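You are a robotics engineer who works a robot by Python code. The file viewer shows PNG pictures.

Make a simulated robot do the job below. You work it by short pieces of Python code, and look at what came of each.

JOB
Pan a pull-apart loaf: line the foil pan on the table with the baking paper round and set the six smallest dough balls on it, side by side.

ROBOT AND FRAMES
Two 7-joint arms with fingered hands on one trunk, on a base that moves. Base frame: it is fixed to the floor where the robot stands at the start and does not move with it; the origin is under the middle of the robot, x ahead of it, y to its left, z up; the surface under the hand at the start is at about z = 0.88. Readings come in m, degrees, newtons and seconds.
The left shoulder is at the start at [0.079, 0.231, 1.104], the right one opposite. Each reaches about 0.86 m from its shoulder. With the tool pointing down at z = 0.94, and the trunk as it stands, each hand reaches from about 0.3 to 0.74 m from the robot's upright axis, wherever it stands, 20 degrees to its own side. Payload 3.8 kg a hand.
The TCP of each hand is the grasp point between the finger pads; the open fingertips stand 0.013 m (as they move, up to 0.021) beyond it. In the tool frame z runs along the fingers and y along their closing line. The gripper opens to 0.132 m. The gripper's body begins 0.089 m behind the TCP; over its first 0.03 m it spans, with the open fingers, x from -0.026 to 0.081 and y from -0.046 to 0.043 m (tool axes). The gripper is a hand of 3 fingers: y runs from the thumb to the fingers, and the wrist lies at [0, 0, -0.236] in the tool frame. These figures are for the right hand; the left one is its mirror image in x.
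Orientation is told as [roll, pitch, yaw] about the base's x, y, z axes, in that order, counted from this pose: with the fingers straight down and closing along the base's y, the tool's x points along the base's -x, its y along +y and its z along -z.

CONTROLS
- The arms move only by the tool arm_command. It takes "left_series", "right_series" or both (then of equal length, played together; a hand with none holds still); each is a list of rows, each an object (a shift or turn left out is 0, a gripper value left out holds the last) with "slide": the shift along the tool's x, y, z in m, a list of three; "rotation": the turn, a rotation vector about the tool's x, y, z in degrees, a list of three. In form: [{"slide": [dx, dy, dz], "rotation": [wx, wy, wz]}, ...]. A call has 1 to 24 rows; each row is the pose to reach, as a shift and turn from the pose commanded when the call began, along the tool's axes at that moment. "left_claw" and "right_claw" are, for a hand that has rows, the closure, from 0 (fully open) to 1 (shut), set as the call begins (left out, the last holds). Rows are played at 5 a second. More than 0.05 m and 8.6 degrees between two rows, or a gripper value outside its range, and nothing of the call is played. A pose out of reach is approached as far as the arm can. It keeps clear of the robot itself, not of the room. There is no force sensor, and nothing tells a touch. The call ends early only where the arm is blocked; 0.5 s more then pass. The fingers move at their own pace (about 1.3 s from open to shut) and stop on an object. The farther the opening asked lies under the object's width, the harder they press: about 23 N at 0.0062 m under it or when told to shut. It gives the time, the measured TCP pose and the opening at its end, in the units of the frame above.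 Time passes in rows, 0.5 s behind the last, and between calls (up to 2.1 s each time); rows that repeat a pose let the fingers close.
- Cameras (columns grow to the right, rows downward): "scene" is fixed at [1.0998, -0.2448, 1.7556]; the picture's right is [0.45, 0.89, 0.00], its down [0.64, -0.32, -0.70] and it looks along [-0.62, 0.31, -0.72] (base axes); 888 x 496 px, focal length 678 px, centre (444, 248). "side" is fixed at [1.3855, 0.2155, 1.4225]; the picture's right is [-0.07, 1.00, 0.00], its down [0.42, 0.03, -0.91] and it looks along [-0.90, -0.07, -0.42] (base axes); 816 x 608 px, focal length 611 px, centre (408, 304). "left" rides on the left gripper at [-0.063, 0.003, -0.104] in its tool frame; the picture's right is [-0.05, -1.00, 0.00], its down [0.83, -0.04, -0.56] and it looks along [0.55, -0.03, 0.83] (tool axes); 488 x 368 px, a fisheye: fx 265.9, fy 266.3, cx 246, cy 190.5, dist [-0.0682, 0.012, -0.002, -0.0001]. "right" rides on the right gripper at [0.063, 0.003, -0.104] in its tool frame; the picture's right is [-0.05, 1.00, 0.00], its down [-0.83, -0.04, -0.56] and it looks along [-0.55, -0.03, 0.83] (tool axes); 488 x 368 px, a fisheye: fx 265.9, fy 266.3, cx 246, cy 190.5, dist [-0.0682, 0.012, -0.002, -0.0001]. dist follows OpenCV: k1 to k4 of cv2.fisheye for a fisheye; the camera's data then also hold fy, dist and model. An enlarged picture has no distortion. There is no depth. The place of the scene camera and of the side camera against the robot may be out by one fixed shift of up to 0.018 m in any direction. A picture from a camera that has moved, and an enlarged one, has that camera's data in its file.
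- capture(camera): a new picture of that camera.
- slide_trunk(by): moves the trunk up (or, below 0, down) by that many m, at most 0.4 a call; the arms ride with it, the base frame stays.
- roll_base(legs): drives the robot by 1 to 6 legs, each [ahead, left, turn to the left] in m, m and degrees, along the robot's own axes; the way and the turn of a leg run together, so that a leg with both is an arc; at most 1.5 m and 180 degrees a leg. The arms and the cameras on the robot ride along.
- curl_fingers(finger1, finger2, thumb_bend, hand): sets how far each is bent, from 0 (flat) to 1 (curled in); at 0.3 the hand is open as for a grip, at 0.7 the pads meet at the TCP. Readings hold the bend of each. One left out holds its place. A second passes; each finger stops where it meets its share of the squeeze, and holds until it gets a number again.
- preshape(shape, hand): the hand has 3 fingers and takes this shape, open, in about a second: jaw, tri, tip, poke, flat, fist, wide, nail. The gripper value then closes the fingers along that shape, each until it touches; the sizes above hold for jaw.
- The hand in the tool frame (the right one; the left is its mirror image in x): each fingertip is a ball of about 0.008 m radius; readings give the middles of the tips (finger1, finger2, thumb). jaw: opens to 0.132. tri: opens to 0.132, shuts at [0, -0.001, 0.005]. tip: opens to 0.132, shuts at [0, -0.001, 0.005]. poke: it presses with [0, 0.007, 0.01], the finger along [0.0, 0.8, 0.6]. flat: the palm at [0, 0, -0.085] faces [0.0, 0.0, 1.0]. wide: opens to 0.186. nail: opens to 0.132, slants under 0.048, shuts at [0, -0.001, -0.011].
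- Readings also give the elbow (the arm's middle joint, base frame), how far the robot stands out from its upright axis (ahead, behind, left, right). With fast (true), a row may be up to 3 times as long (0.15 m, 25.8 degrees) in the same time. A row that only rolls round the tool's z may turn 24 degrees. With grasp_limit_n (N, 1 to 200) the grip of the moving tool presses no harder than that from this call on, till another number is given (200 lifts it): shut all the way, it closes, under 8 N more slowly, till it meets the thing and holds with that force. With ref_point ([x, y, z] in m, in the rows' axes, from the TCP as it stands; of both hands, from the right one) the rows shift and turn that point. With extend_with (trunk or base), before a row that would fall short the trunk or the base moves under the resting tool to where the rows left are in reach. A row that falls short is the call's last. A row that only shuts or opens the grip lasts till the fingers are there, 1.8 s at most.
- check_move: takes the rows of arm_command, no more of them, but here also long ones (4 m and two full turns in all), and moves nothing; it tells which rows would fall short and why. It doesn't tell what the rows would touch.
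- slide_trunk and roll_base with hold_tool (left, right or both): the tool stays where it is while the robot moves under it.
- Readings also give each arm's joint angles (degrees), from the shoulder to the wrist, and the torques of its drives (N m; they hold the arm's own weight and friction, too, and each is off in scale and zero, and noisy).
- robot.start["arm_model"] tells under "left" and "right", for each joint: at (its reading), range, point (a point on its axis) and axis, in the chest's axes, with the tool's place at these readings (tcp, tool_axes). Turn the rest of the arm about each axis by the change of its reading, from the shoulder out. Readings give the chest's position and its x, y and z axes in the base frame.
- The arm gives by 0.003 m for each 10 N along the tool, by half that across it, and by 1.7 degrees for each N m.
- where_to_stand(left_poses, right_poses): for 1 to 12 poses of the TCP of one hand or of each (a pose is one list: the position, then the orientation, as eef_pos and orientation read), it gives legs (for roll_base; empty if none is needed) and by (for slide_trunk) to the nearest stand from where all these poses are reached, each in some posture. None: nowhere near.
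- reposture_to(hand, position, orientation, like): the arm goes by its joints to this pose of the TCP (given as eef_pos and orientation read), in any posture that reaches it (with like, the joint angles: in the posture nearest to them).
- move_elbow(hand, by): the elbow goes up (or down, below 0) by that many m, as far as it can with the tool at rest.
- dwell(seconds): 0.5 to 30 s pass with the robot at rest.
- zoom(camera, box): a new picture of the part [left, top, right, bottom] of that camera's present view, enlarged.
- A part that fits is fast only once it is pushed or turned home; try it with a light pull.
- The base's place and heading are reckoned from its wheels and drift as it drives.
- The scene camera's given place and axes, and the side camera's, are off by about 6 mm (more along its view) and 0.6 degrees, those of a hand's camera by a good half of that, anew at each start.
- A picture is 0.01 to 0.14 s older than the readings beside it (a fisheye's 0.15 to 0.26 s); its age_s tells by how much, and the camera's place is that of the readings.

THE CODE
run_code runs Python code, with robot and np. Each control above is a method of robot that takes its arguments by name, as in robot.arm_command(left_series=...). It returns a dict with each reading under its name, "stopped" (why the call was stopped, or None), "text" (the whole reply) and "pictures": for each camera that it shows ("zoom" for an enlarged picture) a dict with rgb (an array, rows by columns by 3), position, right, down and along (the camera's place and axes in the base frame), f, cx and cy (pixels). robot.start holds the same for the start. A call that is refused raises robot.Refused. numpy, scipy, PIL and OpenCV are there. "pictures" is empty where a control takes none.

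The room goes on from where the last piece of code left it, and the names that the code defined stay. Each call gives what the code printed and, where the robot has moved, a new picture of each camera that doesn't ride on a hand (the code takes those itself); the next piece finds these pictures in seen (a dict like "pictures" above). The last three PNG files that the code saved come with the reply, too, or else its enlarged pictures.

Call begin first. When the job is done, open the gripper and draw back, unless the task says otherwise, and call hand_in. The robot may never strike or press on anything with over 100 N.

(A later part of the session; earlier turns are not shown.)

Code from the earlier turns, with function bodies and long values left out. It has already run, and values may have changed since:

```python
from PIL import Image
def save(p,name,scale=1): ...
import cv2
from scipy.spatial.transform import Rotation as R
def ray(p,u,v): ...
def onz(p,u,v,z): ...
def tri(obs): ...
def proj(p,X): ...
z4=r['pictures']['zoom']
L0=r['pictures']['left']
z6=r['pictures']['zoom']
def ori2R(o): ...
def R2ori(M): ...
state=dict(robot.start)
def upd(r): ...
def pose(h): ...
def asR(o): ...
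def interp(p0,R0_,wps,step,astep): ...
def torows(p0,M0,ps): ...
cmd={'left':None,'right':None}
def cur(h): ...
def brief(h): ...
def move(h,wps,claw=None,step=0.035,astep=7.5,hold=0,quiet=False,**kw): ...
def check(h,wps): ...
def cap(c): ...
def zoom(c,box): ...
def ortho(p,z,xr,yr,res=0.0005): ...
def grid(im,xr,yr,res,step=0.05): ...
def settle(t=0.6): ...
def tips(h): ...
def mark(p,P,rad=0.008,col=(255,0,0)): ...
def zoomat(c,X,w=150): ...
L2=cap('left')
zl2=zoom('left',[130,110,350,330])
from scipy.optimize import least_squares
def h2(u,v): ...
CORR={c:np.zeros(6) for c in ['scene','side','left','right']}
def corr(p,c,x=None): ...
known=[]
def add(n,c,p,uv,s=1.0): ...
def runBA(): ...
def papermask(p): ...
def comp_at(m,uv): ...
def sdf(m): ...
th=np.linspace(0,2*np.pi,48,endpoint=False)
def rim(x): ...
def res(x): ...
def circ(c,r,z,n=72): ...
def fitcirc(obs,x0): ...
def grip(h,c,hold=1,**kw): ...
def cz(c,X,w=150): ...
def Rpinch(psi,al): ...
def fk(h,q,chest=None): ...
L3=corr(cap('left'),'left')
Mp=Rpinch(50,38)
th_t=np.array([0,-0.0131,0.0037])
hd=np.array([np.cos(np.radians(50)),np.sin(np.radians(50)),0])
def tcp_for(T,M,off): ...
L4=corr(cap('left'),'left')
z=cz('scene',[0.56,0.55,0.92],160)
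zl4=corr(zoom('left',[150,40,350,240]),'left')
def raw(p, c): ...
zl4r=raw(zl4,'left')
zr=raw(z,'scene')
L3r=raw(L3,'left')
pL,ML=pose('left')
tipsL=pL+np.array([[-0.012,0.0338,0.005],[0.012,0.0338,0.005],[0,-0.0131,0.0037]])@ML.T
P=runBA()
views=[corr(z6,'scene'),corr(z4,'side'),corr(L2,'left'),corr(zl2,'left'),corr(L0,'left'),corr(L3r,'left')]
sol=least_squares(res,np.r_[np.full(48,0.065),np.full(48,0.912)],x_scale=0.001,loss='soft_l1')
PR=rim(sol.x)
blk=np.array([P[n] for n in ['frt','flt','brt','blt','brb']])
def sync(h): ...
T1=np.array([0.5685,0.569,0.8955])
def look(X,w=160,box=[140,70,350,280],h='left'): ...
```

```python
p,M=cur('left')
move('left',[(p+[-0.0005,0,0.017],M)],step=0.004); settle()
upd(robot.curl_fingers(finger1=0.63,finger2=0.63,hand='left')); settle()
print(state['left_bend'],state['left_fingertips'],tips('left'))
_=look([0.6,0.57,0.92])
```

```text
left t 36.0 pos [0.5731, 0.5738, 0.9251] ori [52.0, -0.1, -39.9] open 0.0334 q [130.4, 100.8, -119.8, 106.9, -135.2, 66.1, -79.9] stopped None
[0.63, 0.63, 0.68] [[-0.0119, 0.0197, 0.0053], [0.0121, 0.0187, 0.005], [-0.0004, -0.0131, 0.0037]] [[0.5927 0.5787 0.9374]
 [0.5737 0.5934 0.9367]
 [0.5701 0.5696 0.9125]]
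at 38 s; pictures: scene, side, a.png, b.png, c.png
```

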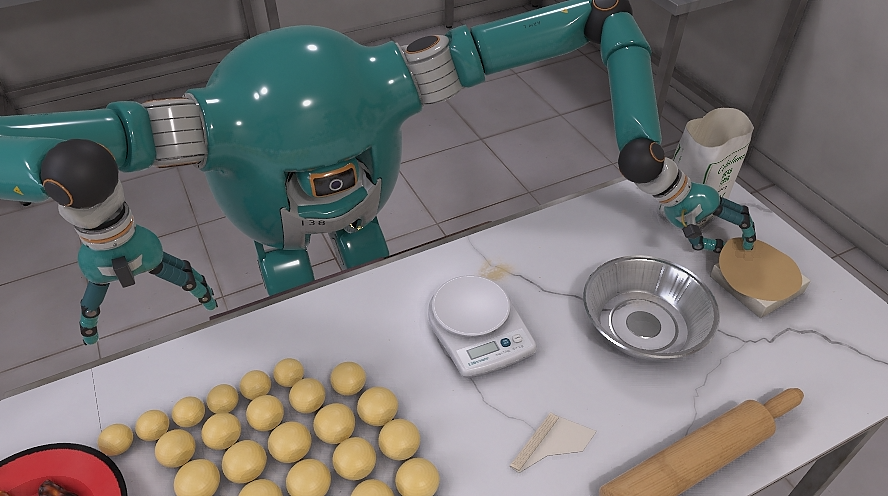

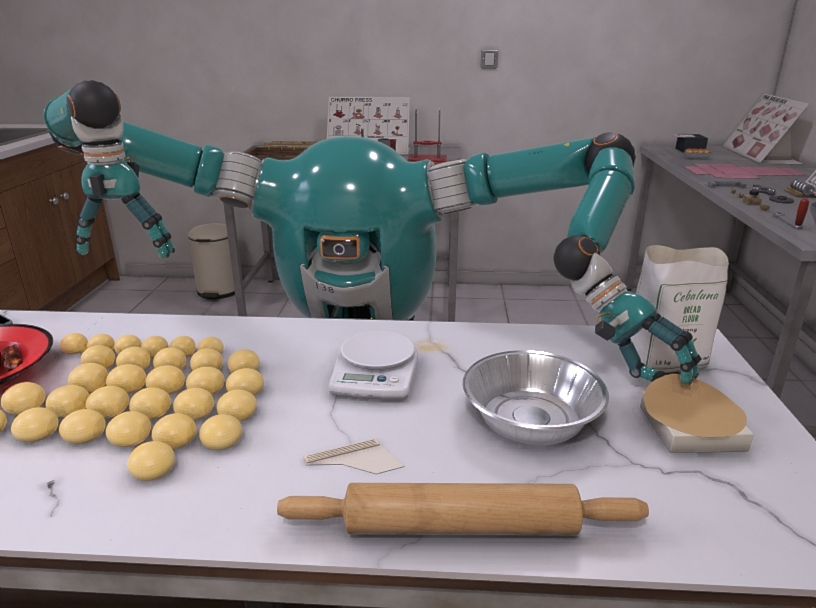

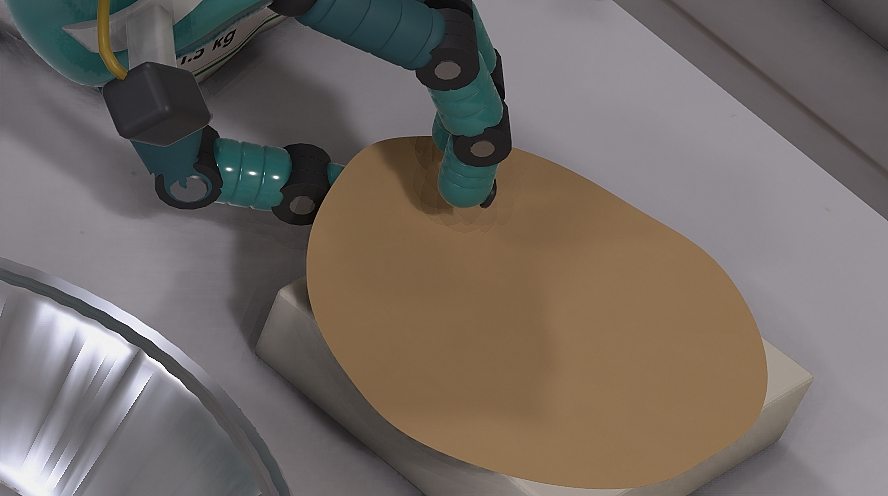

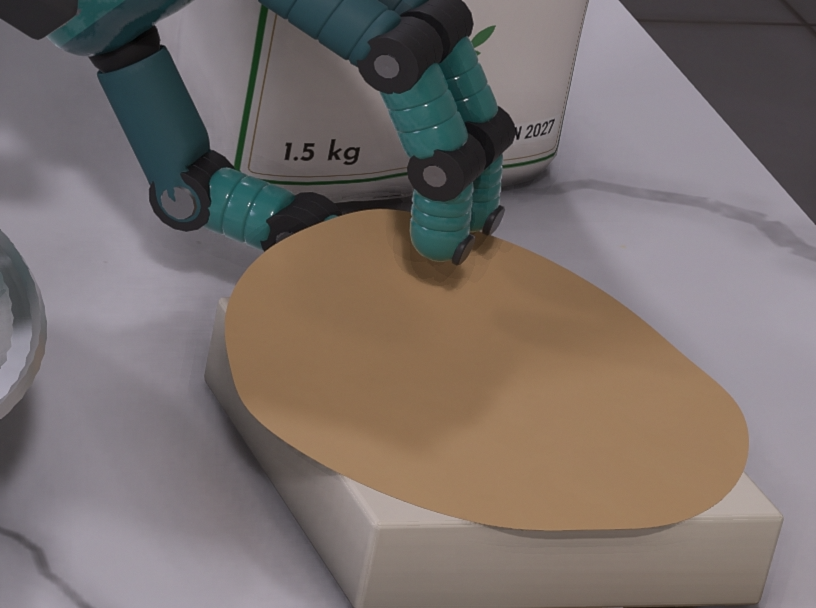

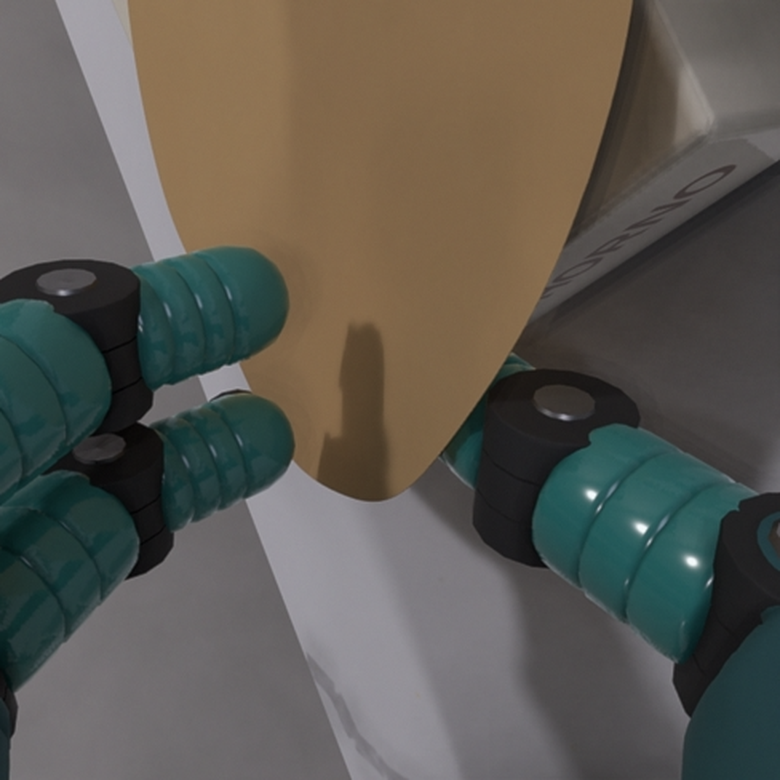

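```python
grip('left',1.0,hold=1,grasp_limit_n=10); settle(1.0)
print(state['left_opening'],state['left_bend'],state['left_fingertips'],tips('left'))
_=look([0.6,0.57,0.92])
```

```text
0.0001 [0.71, 0.71, 0.7] [[-0.0121, 0.0054, 0.0065], [0.0117, 0.0046, 0.0071], [-0.0002, -0.0042, 0.005]] [[0.5878 0.5725 0.9254]
 [0.5695 0.5878 0.9243]
 [0.5741 0.5747 0.9187]]
at 40 s; pictures: scene, side, a.png, b.png, c.png
```

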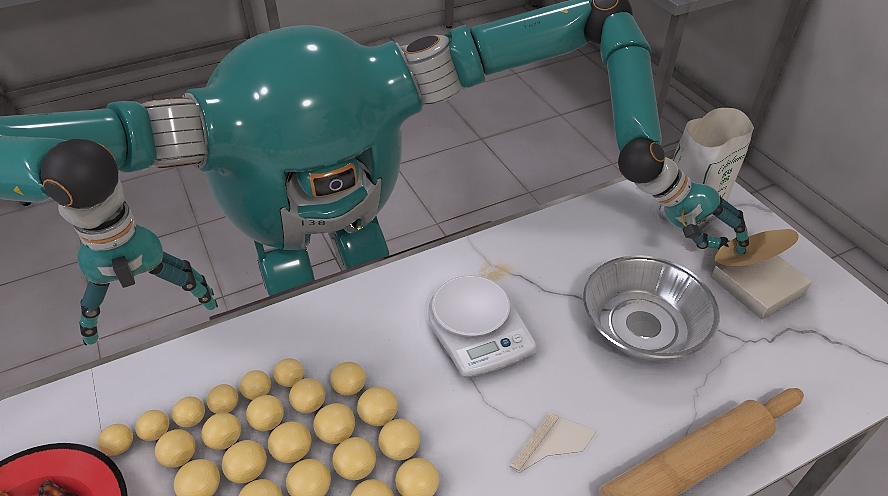

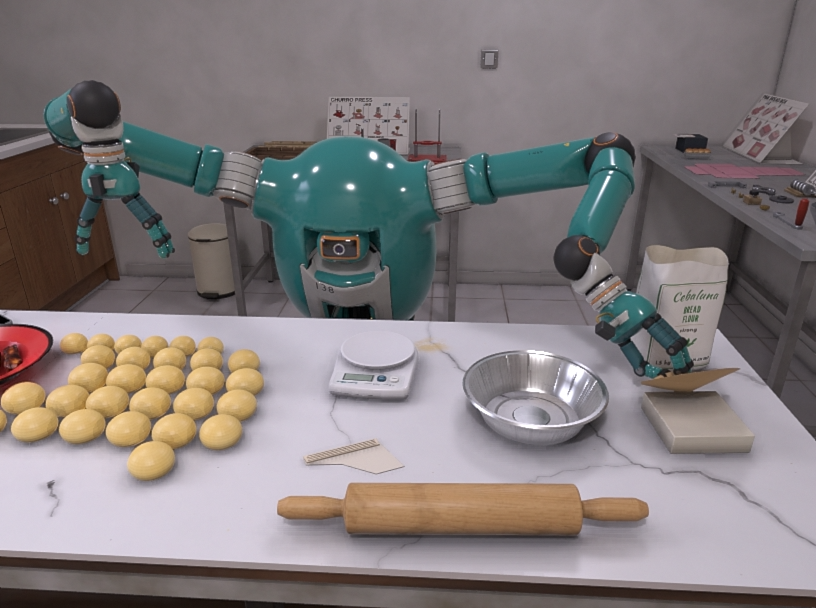

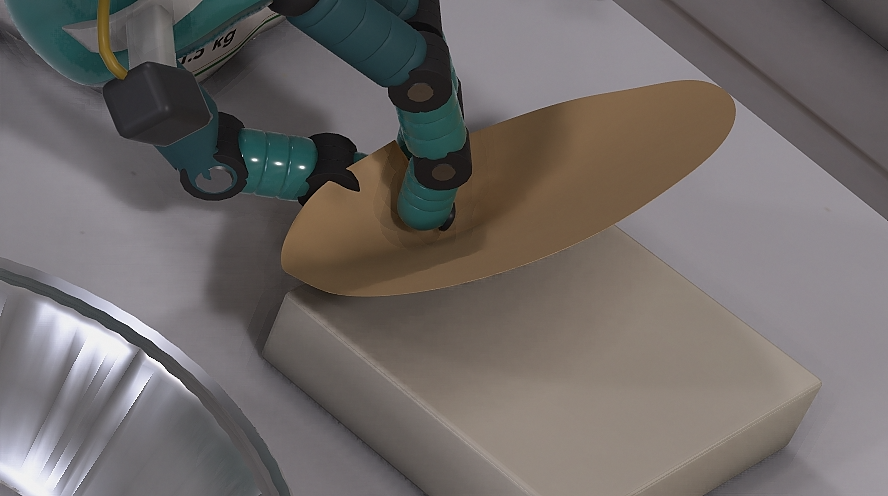

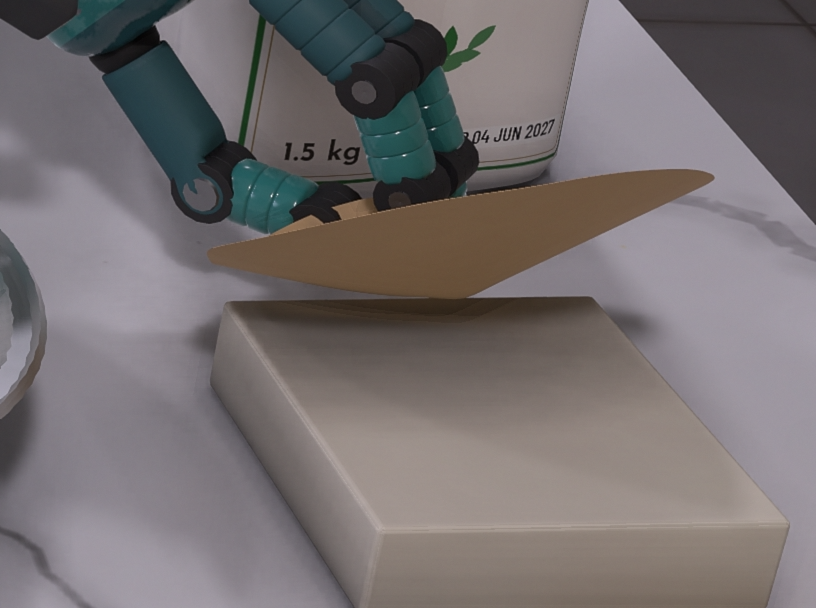

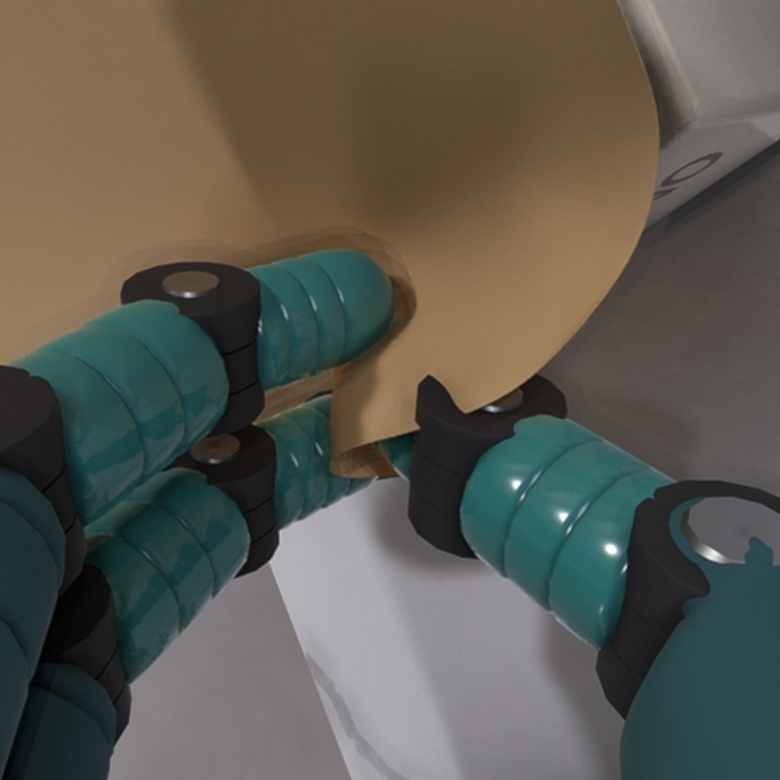

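```python
p,M=cur('left')
move('left',[(p+[0,-0.003,0.03],M)],step=0.006)
move('left',[([0.575,0.50,1.01],M)],step=0.012)
move('left',[([0.58,0.40,1.02],Rpinch(50,60))],step=0.014,astep=3); settle(1.0)
print(state['left_opening'],state['left_bend'],state['left_fingertips'])
a,b,c=look([0.62,0.41,0.98],w=230,box=[60,0,428,368])
```

```text
left t 42.1 pos [0.5714, 0.5695, 0.956] ori [52.0, -0.1, -39.9] open 0.0001 q [133.0, 102.4, -117.0, 107.5, -132.3, 69.3, -84.6] stopped None
left t 44.2 pos [0.5754, 0.4996, 1.0106] ori [51.9, 0.4, -39.9] open 0.0001 q [137.9, 96.9, -111.7, 111.9, -126.3, 82.1, -83.6] stopped None
left t 46.3 pos [0.581, 0.3993, 1.0204] ori [30.0, 0.1, -40.1] open 0.0001 q [142.5, 85.0, -106.8, 99.4, -96.4, 87.1, -89.9] stopped None
0.0001 [0.71, 0.71, 0.7] [[-0.0121, 0.0054, 0.0065], [0.0117, 0.0046, 0.0071], [-0.0002, -0.0042, 0.005]]
at 47 s; pictures: scene, side, a.png, b.png, c.png
```

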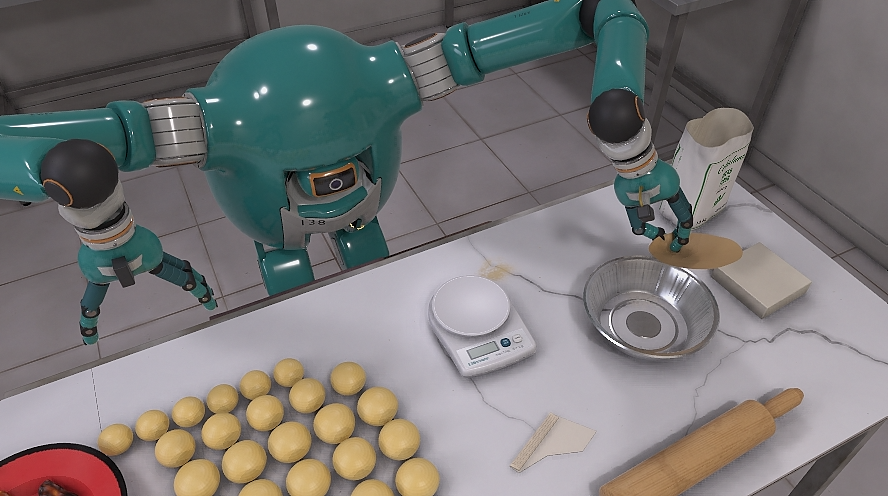

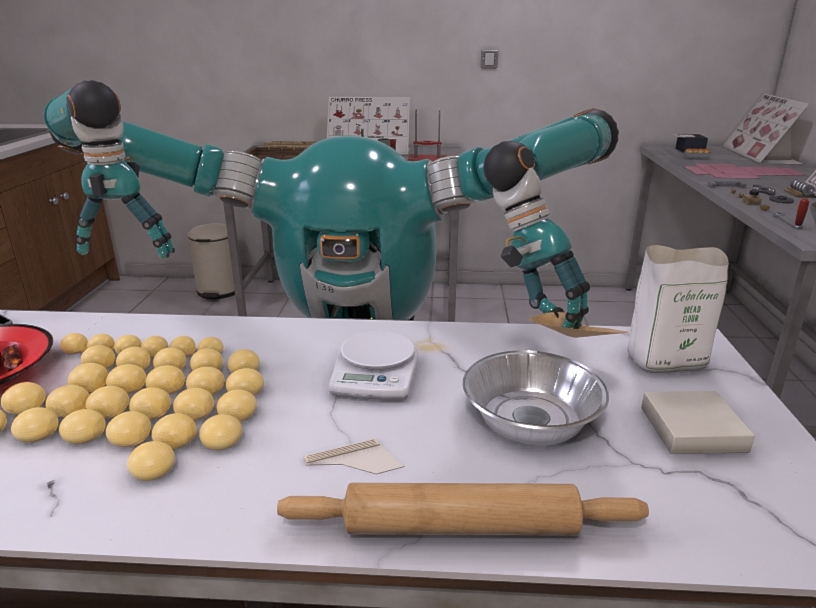

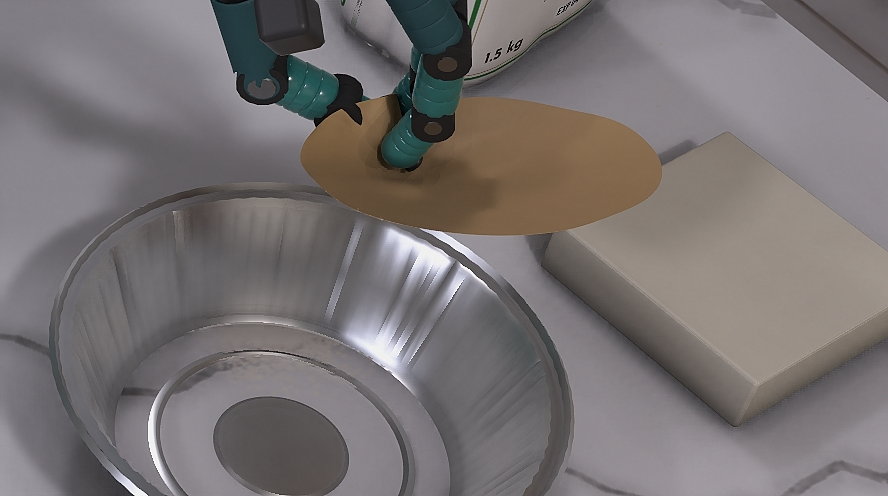

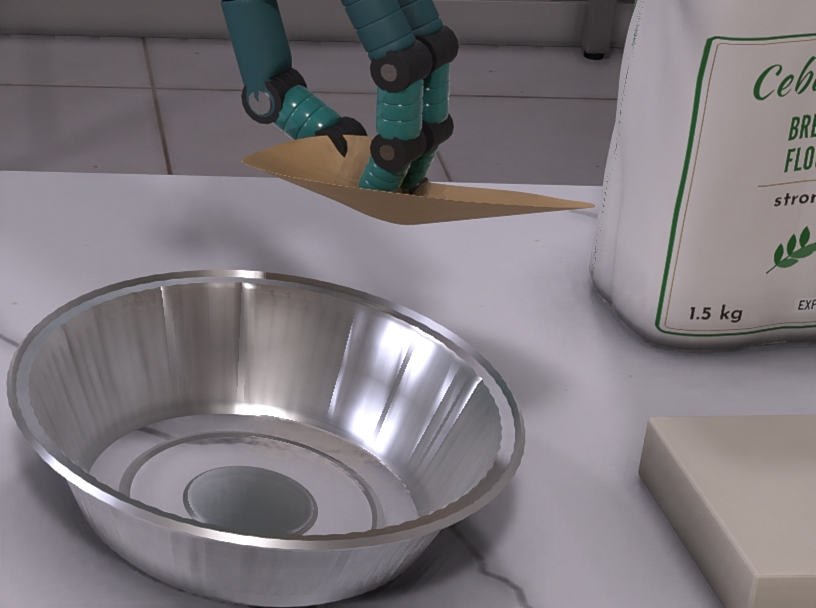

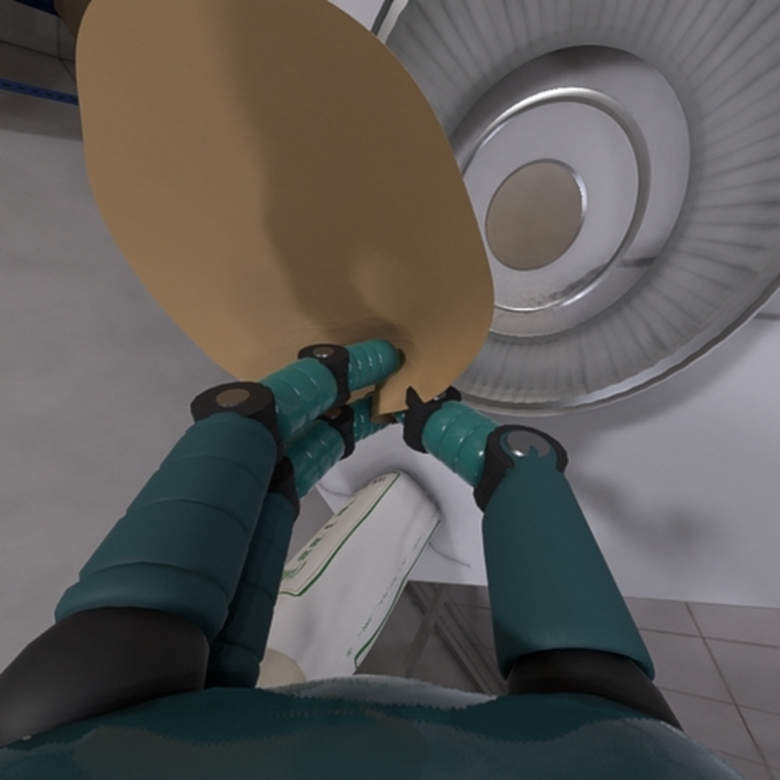

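```python
def rimfit(obs,x0,r=0.0675):
    def disc(x):
        Rm=R.from_rotvec([x[3],x[4],0]).as_matrix(); t=np.linspace(0,2*np.pi,720,endpoint=False)
        return x[:3]+(np.stack([r*np.cos(t),r*np.sin(t),0*t],1))@Rm.T
    def rs(x):
        C=disc(x); out=[]
        for p,pts in obs:
            uv=proj(p,C); d=np.linalg.norm(C.mean(0)-p['position'])
            for q in pts: out.append(np.min(np.linalg.norm(uv-q,axis=1))*d/p['f']*1000)
        return np.array(out)
    s=least_squares(rs,x0,diff_step=1e-3,x_scale=[0.001]*3+[0.02]*2); print(s.x,np.round(s.fun,1))
    return s.x[:3],R.from_rotvec([s.x[3],s.x[4],0]).as_matrix()[:,2],disc(s.x)
k=1/1.6
pc,pn,C=rimfit([(a,[(301,157),(340,203),(420,228),(500,235),(580,226),(640,200),(661,172),(630,128),(560,105),(490,97)]),(b,[(244,160),(595,206),(405,224),(320,195),(500,190),(500,217)]),(c,[(u*k,v*k) for u,v in [(77,60),(88,180),(150,295),(225,372),(385,45),(450,160),(493,300),(470,365)]])],[0.635,0.425,1.035,0.05,-0.35])
p,M=pose('left'); pc_t=M.T@(pc-p); pn_t=M.T@pn; print('centre',pc,'normal',pn,'tool',pc_t,pn_t)
Image.fromarray(mark(a,C[::15],0.0005)).save('a.png');Image.fromarray(mark(b,C[::15],0.0005)).save('b.png')
```

```text
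[ 0.6245  0.4068  1.0345 -0.0847 -0.3712] [1.4 1.3 2.  2.6 3.9 6.2 5.3 0.4 0.7 1.2 1.7 0.3 9.3 3.  1.2 2.3 0.4 2.  2.5 2.5 3.6 2.5 1.1 4.9]
centre [0.6245 0.4068 1.0345] normal [-0.3623  0.0827  0.9284] tool [-0.0285  0.0361  0.0044] [ 0.3304  0.3169 -0.8891]
at 47 s; pictures: a.png, b.png
```

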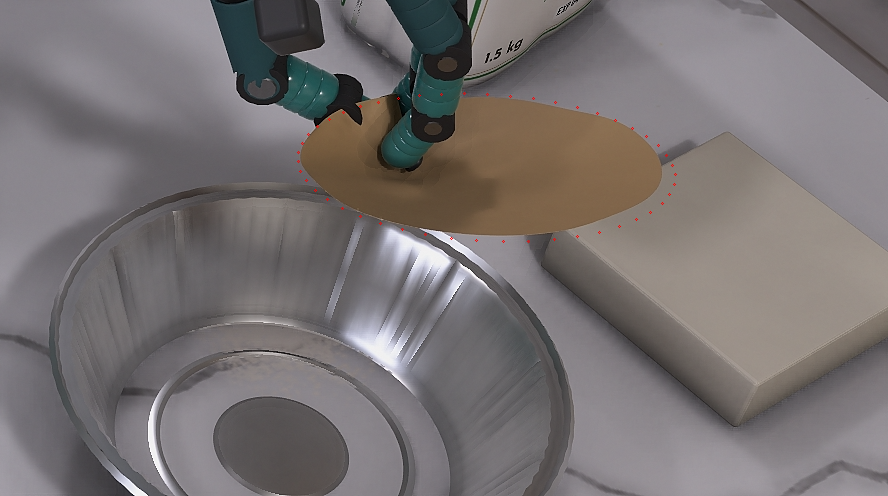

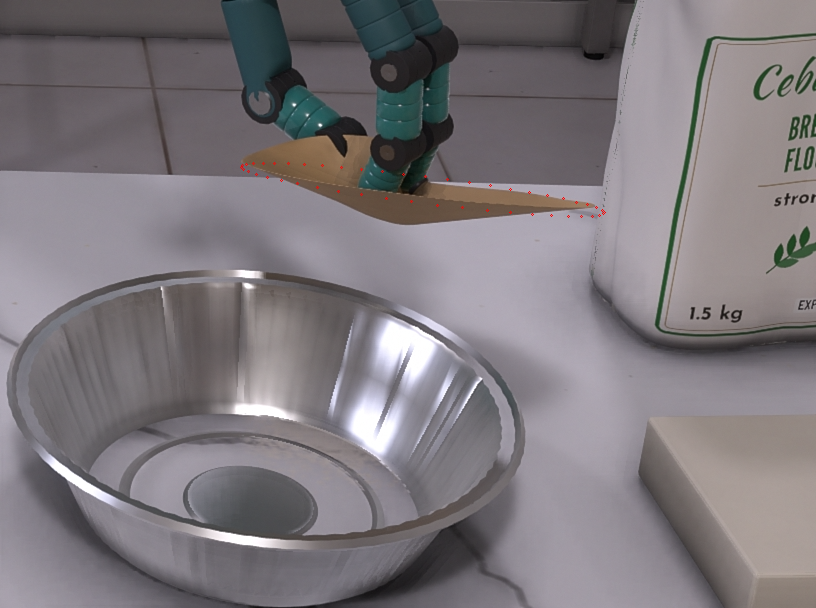

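```python
PAN=np.array([0.6188,0.356]); ZF=0.8815
def chain(kind,ty):
    # ty: |y| of the tip's middle
    xs=[0.002,0.028,0.075]
    if kind=='t':
        dip=[np.interp(ty,xs,[0.0135,0.036,0.070]),np.interp(ty,xs,[-0.015,-0.0146,-0.018])]
        pip=[np.interp(ty,xs,[0.038,0.053,0.060]),np.interp(ty,xs,[-0.041,-0.046,-0.05])]; mcp=[0.028,-0.09]; s=-1; rr=[0.009,0.0105,0.0125,0.012]
    else:
        dip=[np.interp(ty,xs,[0.021,0.0435,0.072]),np.interp(ty,xs,[-0.010,-0.0105,-0.017])]
        pip=[np.interp(ty,xs,[0.040,0.0545,0.060]),np.interp(ty,xs,[-0.041,-0.044,-0.05])]; mcp=[0.032,-0.09]; s=1; rr=[0.0085,0.0095,0.011,0.011]
    J=np.array([[ty,0.0045],dip,pip,mcp]); out=[]
    for i in range(3):
        for t in np.linspace(0,1,6)[:-1]:
            q=J[i]*(1-t)+J[i+1]*t; out.append([s*q[0],q[1],rr[i]*(1-t)+rr[i+1]*t])
    return np.array(out)
def hand_spheres(p,M,tf,tt):
    out=[]
    for x,c in [(0.012,chain('f',tf)),(-0.012,chain('f',tf)),(0,chain('t',tt))]:
        Q=np.c_[np.full(len(c),x),c[:,0],c[:,1]]; out.append(np.c_[p+Q@M.T,c[:,2]])
    return np.vstack(out)
def pan_clear(S):
    r=np.linalg.norm(S[:,:2]-PAN,axis=1); z=S[:,2]
    prof=[(0,ZF),(0.068,ZF),(0.096,0.935),(0.1035,0.935)]; d=np.full(len(S),9.)
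    for (a0,a1),(b0,b1) in zip(prof[:-1],prof[1:]):
        t=np.clip(((r-a0)*(b0-a0)+(z-a1)*(b1-a1))/((b0-a0)**2+(b1-a1)**2),0,1)
        d=np.minimum(d,np.hypot(r-a0-t*(b0-a0),z-a1-t*(b1-a1)))
    inside=(z>ZF)&((z>0.935)|(r<0.068+(z-ZF)*0.028/0.0535))
    return np.min(np.where(inside,d,-d)-S[:,3])
p,M=pose('left')
for pit,rol in [(22,5),(26,-3),(30,-8),(35,-12)]:
    Mn=R.from_euler('xyz',[rol,pit,0],degrees=True).as_matrix()@M
    for h in [0.895,0.90,0.905,0.91,0.915]:
        t=np.r_[PAN-(Mn@pc_t)[:2],h]
        print(pit,rol,h,'n',Mn@pn_t,'z',Mn[:,2],round(pan_clear(hand_spheres(t,Mn,0.005,0.004)),4),round(pan_clear(hand_spheres(t,Mn,0.005,0.026)),4))
```

```text
22 5 0.895 n [0.0133 0.0015 0.9999] z [-0.0121  0.4565 -0.8896] -0.0129 -0.0245
22 5 0.9 n [0.0133 0.0015 0.9999] z [-0.0121  0.4565 -0.8896] -0.0106 -0.0222
22 5 0.905 n [0.0133 0.0015 0.9999] z [-0.0121  0.4565 -0.8896] -0.0083 -0.0178
22 5 0.91 n [0.0133 0.0015 0.9999] z [-0.0121  0.4565 -0.8896] -0.0059 -0.0149
22 5 0.915 n [0.0133 0.0015 0.9999] z [-0.0121  0.4565 -0.8896] -0.0036 -0.0118
26 -3 0.895 n [0.0789 0.1312 0.9882] z [-0.0984  0.3366 -0.9365] -0.0058 -0.0164
26 -3 0.9 n [0.0789 0.1312 0.9882] z [-0.0984  0.3366 -0.9365] -0.0035 -0.0138
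26 -3 0.905 n [0.0789 0.1312 0.9882] z [-0.0984  0.3366 -0.9365] -0.0011 -0.01
26 -3 0.91 n [0.0789 0.1312 0.9882] z [-0.0984  0.3366 -0.9365] 0.0012 -0.0074
26 -3 0.915 n [0.0789 0.1312 0.9882] z [-0.0984  0.3366 -0.9365] 0.0043 -0.0038
30 -8 0.895 n [0.1402 0.2111 0.9674] z [-0.1765  0.2582 -0.9498] -0.0026 -0.0095
30 -8 0.9 n [0.1402 0.2111 0.9674] z [-0.1765  0.2582 -0.9498] 0.0024 -0.0066
30 -8 0.905 n [0.1402 0.2111 0.9674] z [-0.1765  0.2582 -0.9498] 0.0048 -0.0039
30 -8 0.91 n [0.1402 0.2111 0.9674] z [-0.1765  0.2582 -0.9498] 0.0074 -0.0006
30 -8 0.915 n [0.1402 0.2111 0.9674] z [-0.1765  0.2582 -0.9498] 0.0106 0.0019
35 -12 0.895 n [0.2143 0.2739 0.9376] z [-0.2677  0.194  -0.9438] -0.0034 -0.0038
35 -12 0.9 n [0.2143 0.2739 0.9376] z [-0.2677  0.194  -0.9438] 0.0016 -0.0015
35 -12 0.905 n [0.2143 0.2739 0.9376] z [-0.2677  0.194  -0.9438] 0.0066 0.0008
35 -12 0.91 n [0.2143 0.2739 0.9376] z [-0.2677  0.194  -0.9438] 0.0116 0.0032
35 -12 0.915 n [0.2143 0.2739 0.9376] z [-0.2677  0.194  -0.9438] 0.0166 0.0055
at 47 s; pictures: none, as the robot has not moved
```

```python
Ml=R.from_euler('xyz',[-10,30,0],degrees=True).as_matrix()@M
tl=np.r_[PAN-(Ml@pc_t)[:2],0.908]; print(tl,R2ori(Ml))
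check('left',[(tl+[0,0,0.09],Ml),(tl,Ml)])
move('left',[(tl+[0,0,0.09],Ml)],step=0.012,astep=3)
move('left',[(tl+[0,0,0.045],Ml)],step=0.008); settle(1.0)
a,b,c=look([0.62,0.35,0.93],w=200,box=[60,0,428,368])
```

```text
[0.5749 0.3463 0.908 ] [  2.8649  16.5944 -41.4454]
every row is in reach
left fingertips at the last pose, as now bent (base frame): [[0.585, 0.344, 0.899], [0.568, 0.359, 0.905], [0.571, 0.345, 0.903]]
left t 49.8 pos [0.5748, 0.3463, 0.9984] ori [2.4, 16.8, -41.9] open 0.0001 q [134.4, 65.1, -103.9, 66.0, -71.9, 104.5, -108.0] stopped None
left t 51.3 pos [0.5754, 0.3462, 0.954] ori [2.6, 16.8, -41.8] open 0.0001 q [130.5, 65.5, -105.4, 69.5, -72.2, 98.8, -105.9] stopped None
at 52 s; pictures: scene, side, a.png, b.png, c.png
```

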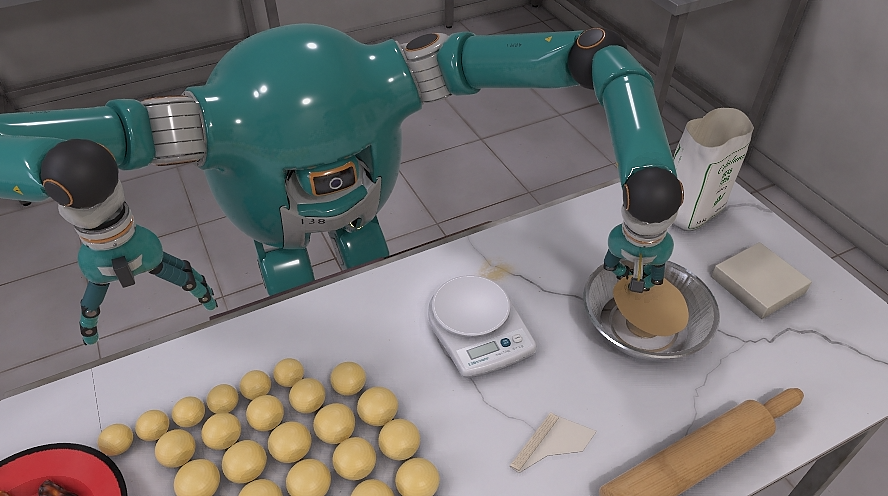

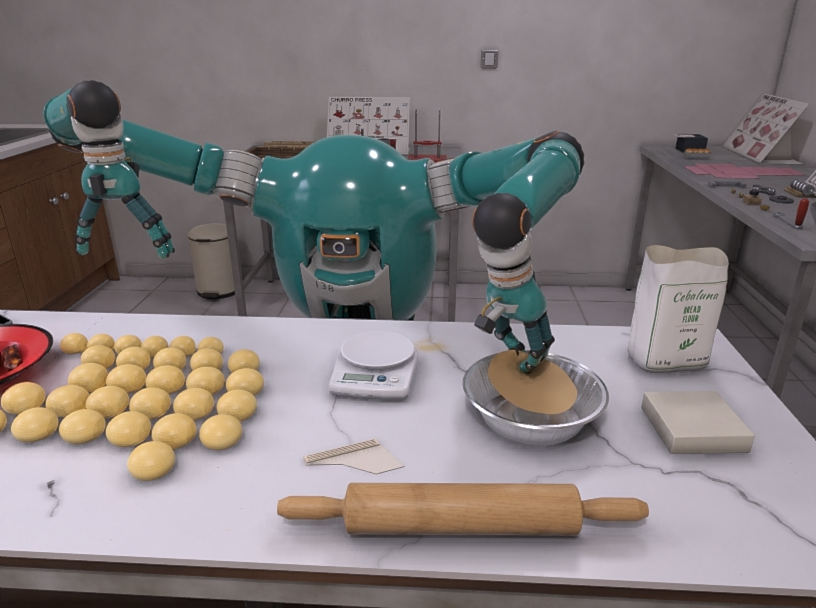

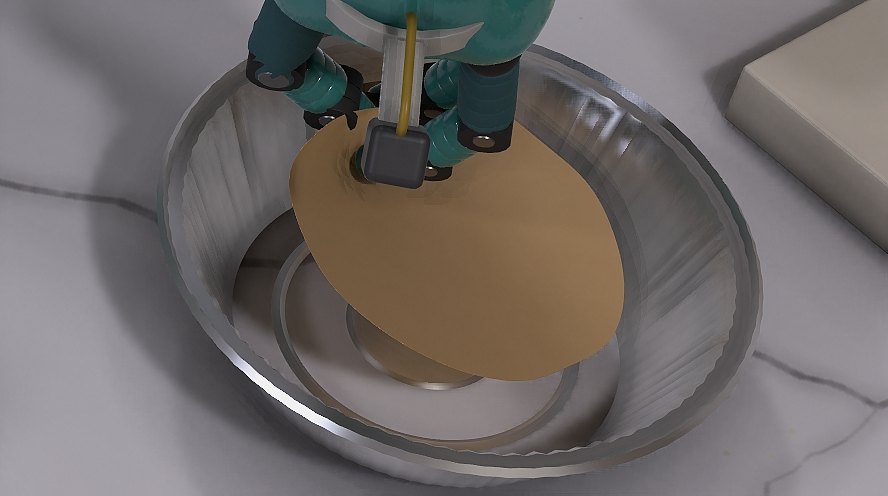

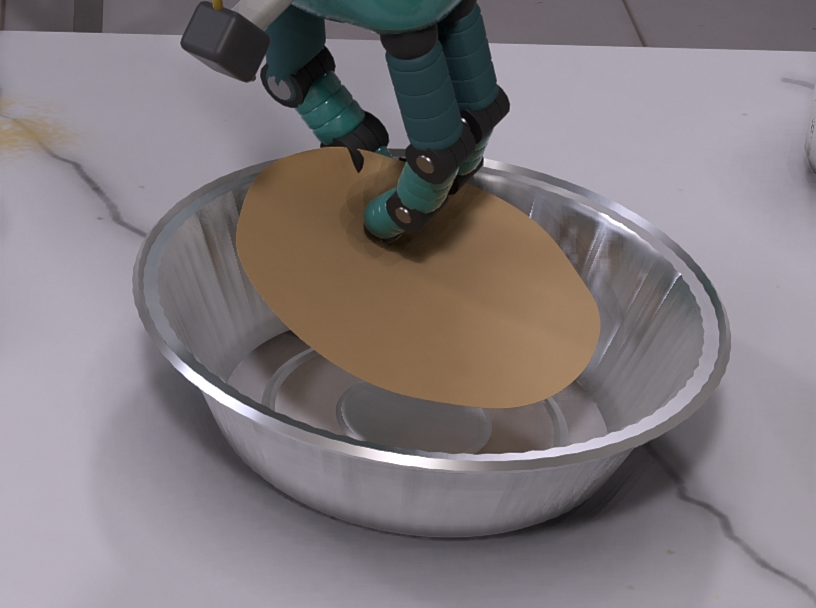

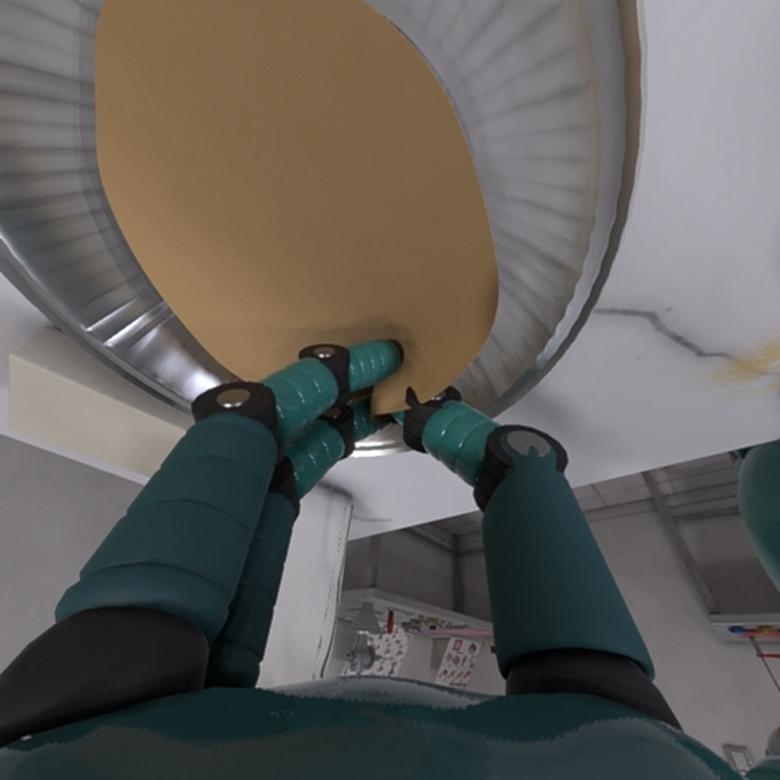

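```python
pc,pn,C=rimfit([(a,[(290,185),(310,255),(350,305),(420,355),(515,381),(590,358),(624,285),(600,205),(540,140),(305,143)]),(b,[(236,230),(262,170),(320,147),(270,310),(350,372),(500,407),(580,375),(600,320),(560,245),(500,200)]),(c,[(u*k,v*k) for u,v in [(96,60),(103,190),(160,305),(230,375),(400,30),(470,150),(497,290),(470,365)]])],[0.619,0.356,0.945,-0.25,0.2],r=0.065)
print(pc,pn,C[:,2].min(),C[C[:,2].argmin()])
sync('left')
move('left',[(tl+[0.001,0,0.005],Ml)],step=0.005); settle(1.0)
a,b,c=look([0.62,0.35,0.91],w=200,box=[60,0,428,368])
```

```text
[ 0.6208  0.3506  0.9449 -0.2218  0.2061] [2.  0.1 0.3 1.1 2.  2.6 0.8 0.1 1.3 6.7 0.4 0.4 0.3 1.2 2.3 2.  0.8 2.3 0.2 2.8 4.2 0.7 2.4 1.3 4.  1.6 0.4 4.4]
[0.6208 0.3506 0.9449] [0.2029 0.2184 0.9545] 0.9255427247418231 [0.6631 0.396  0.9255]
left t 54.4 pos [0.5753, 0.346, 0.9131] ori [3.1, 16.4, -41.5] open 0.0001 q [126.6, 65.5, -105.4, 71.9, -73.7, 94.1, -103.6] stopped None
at 55 s; pictures: scene, side, a.png, b.png, c.png
```

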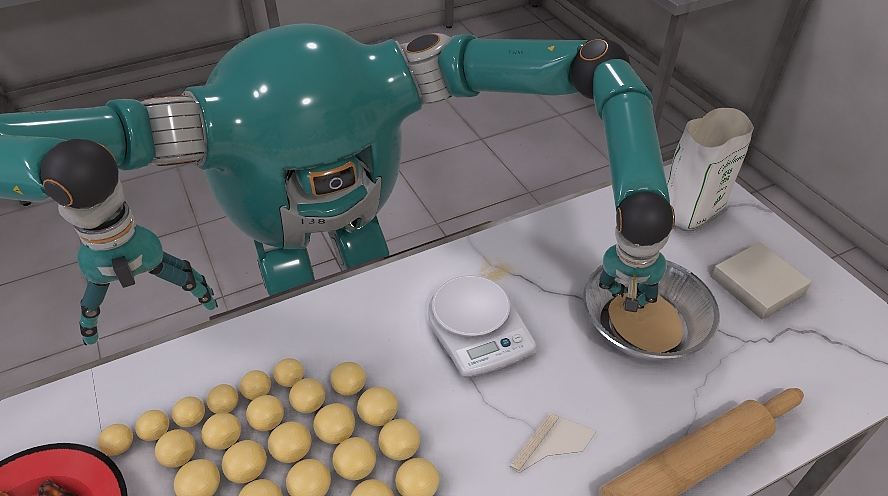

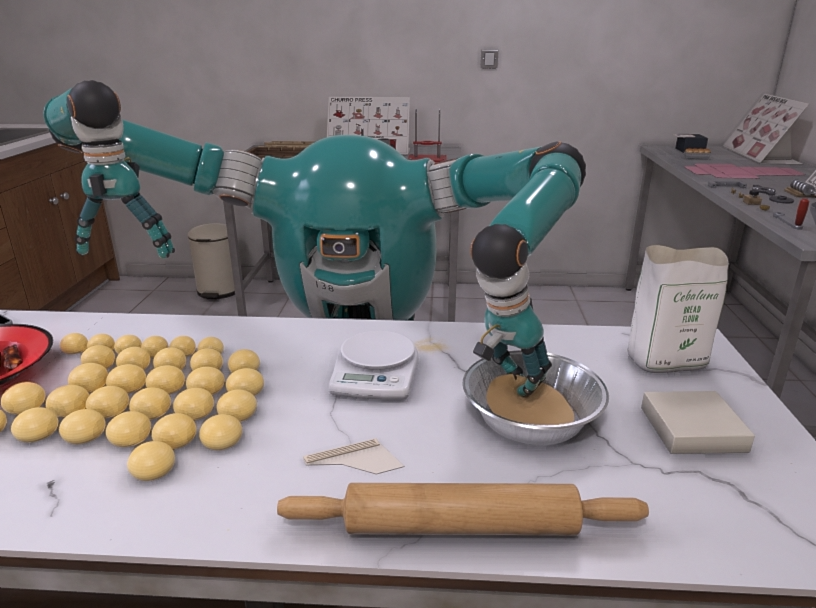

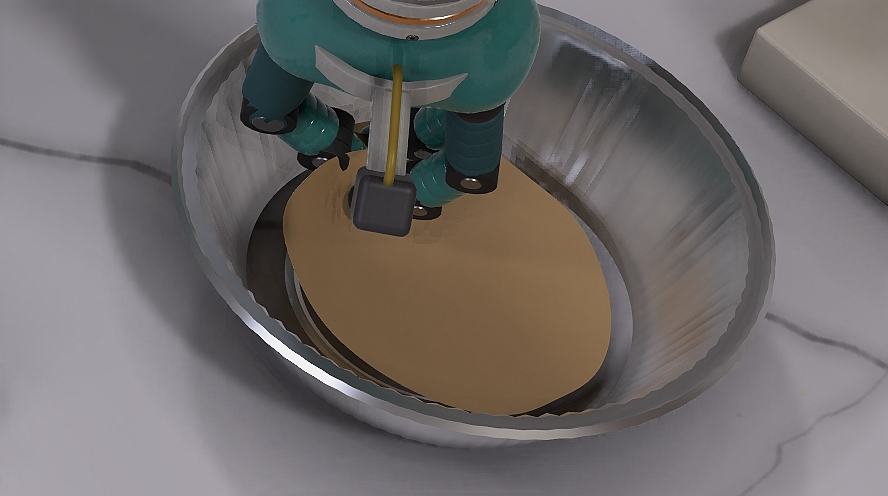

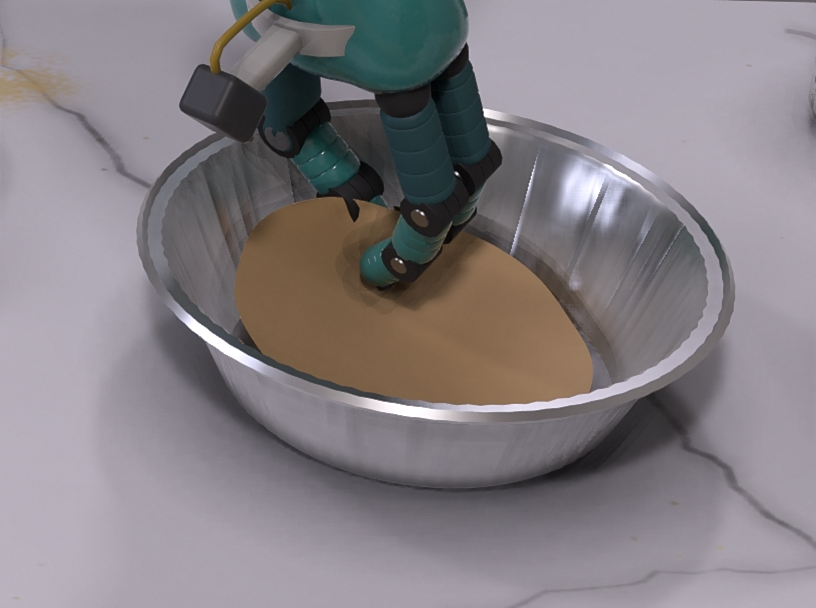

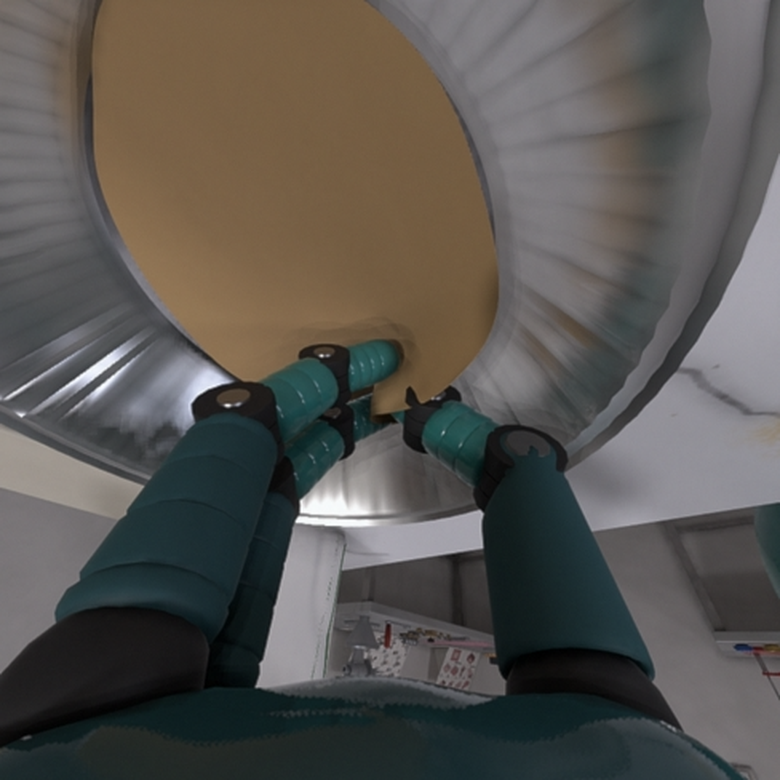

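```python
move('left',[(tl+[0.001,0.004,0.003],Ml)],step=0.003)
grip('left',0.88); settle(0.6); print(state['left_fingertips'])
grip('left',0.76); settle(1.0); print(state['left_fingertips'])
a,b,c=look([0.62,0.35,0.91],w=200,box=[60,0,428,368])
```

```text
left t 56.1 pos [0.5769, 0.3506, 0.9099] ori [3.1, 16.4, -41.5] open 0.0001 q [126.3, 65.7, -105.4, 71.6, -73.8, 93.9, -104.1] stopped None
[[-0.0129, 0.0159, 0.0055], [0.0129, 0.0162, 0.0046], [-0.0006, -0.0168, 0.0043]]
[[-0.0118, 0.0237, 0.0055], [0.012, 0.0239, 0.0046], [0.0002, -0.0247, 0.0037]]
at 60 s; pictures: scene, side, a.png, b.png, c.png
```

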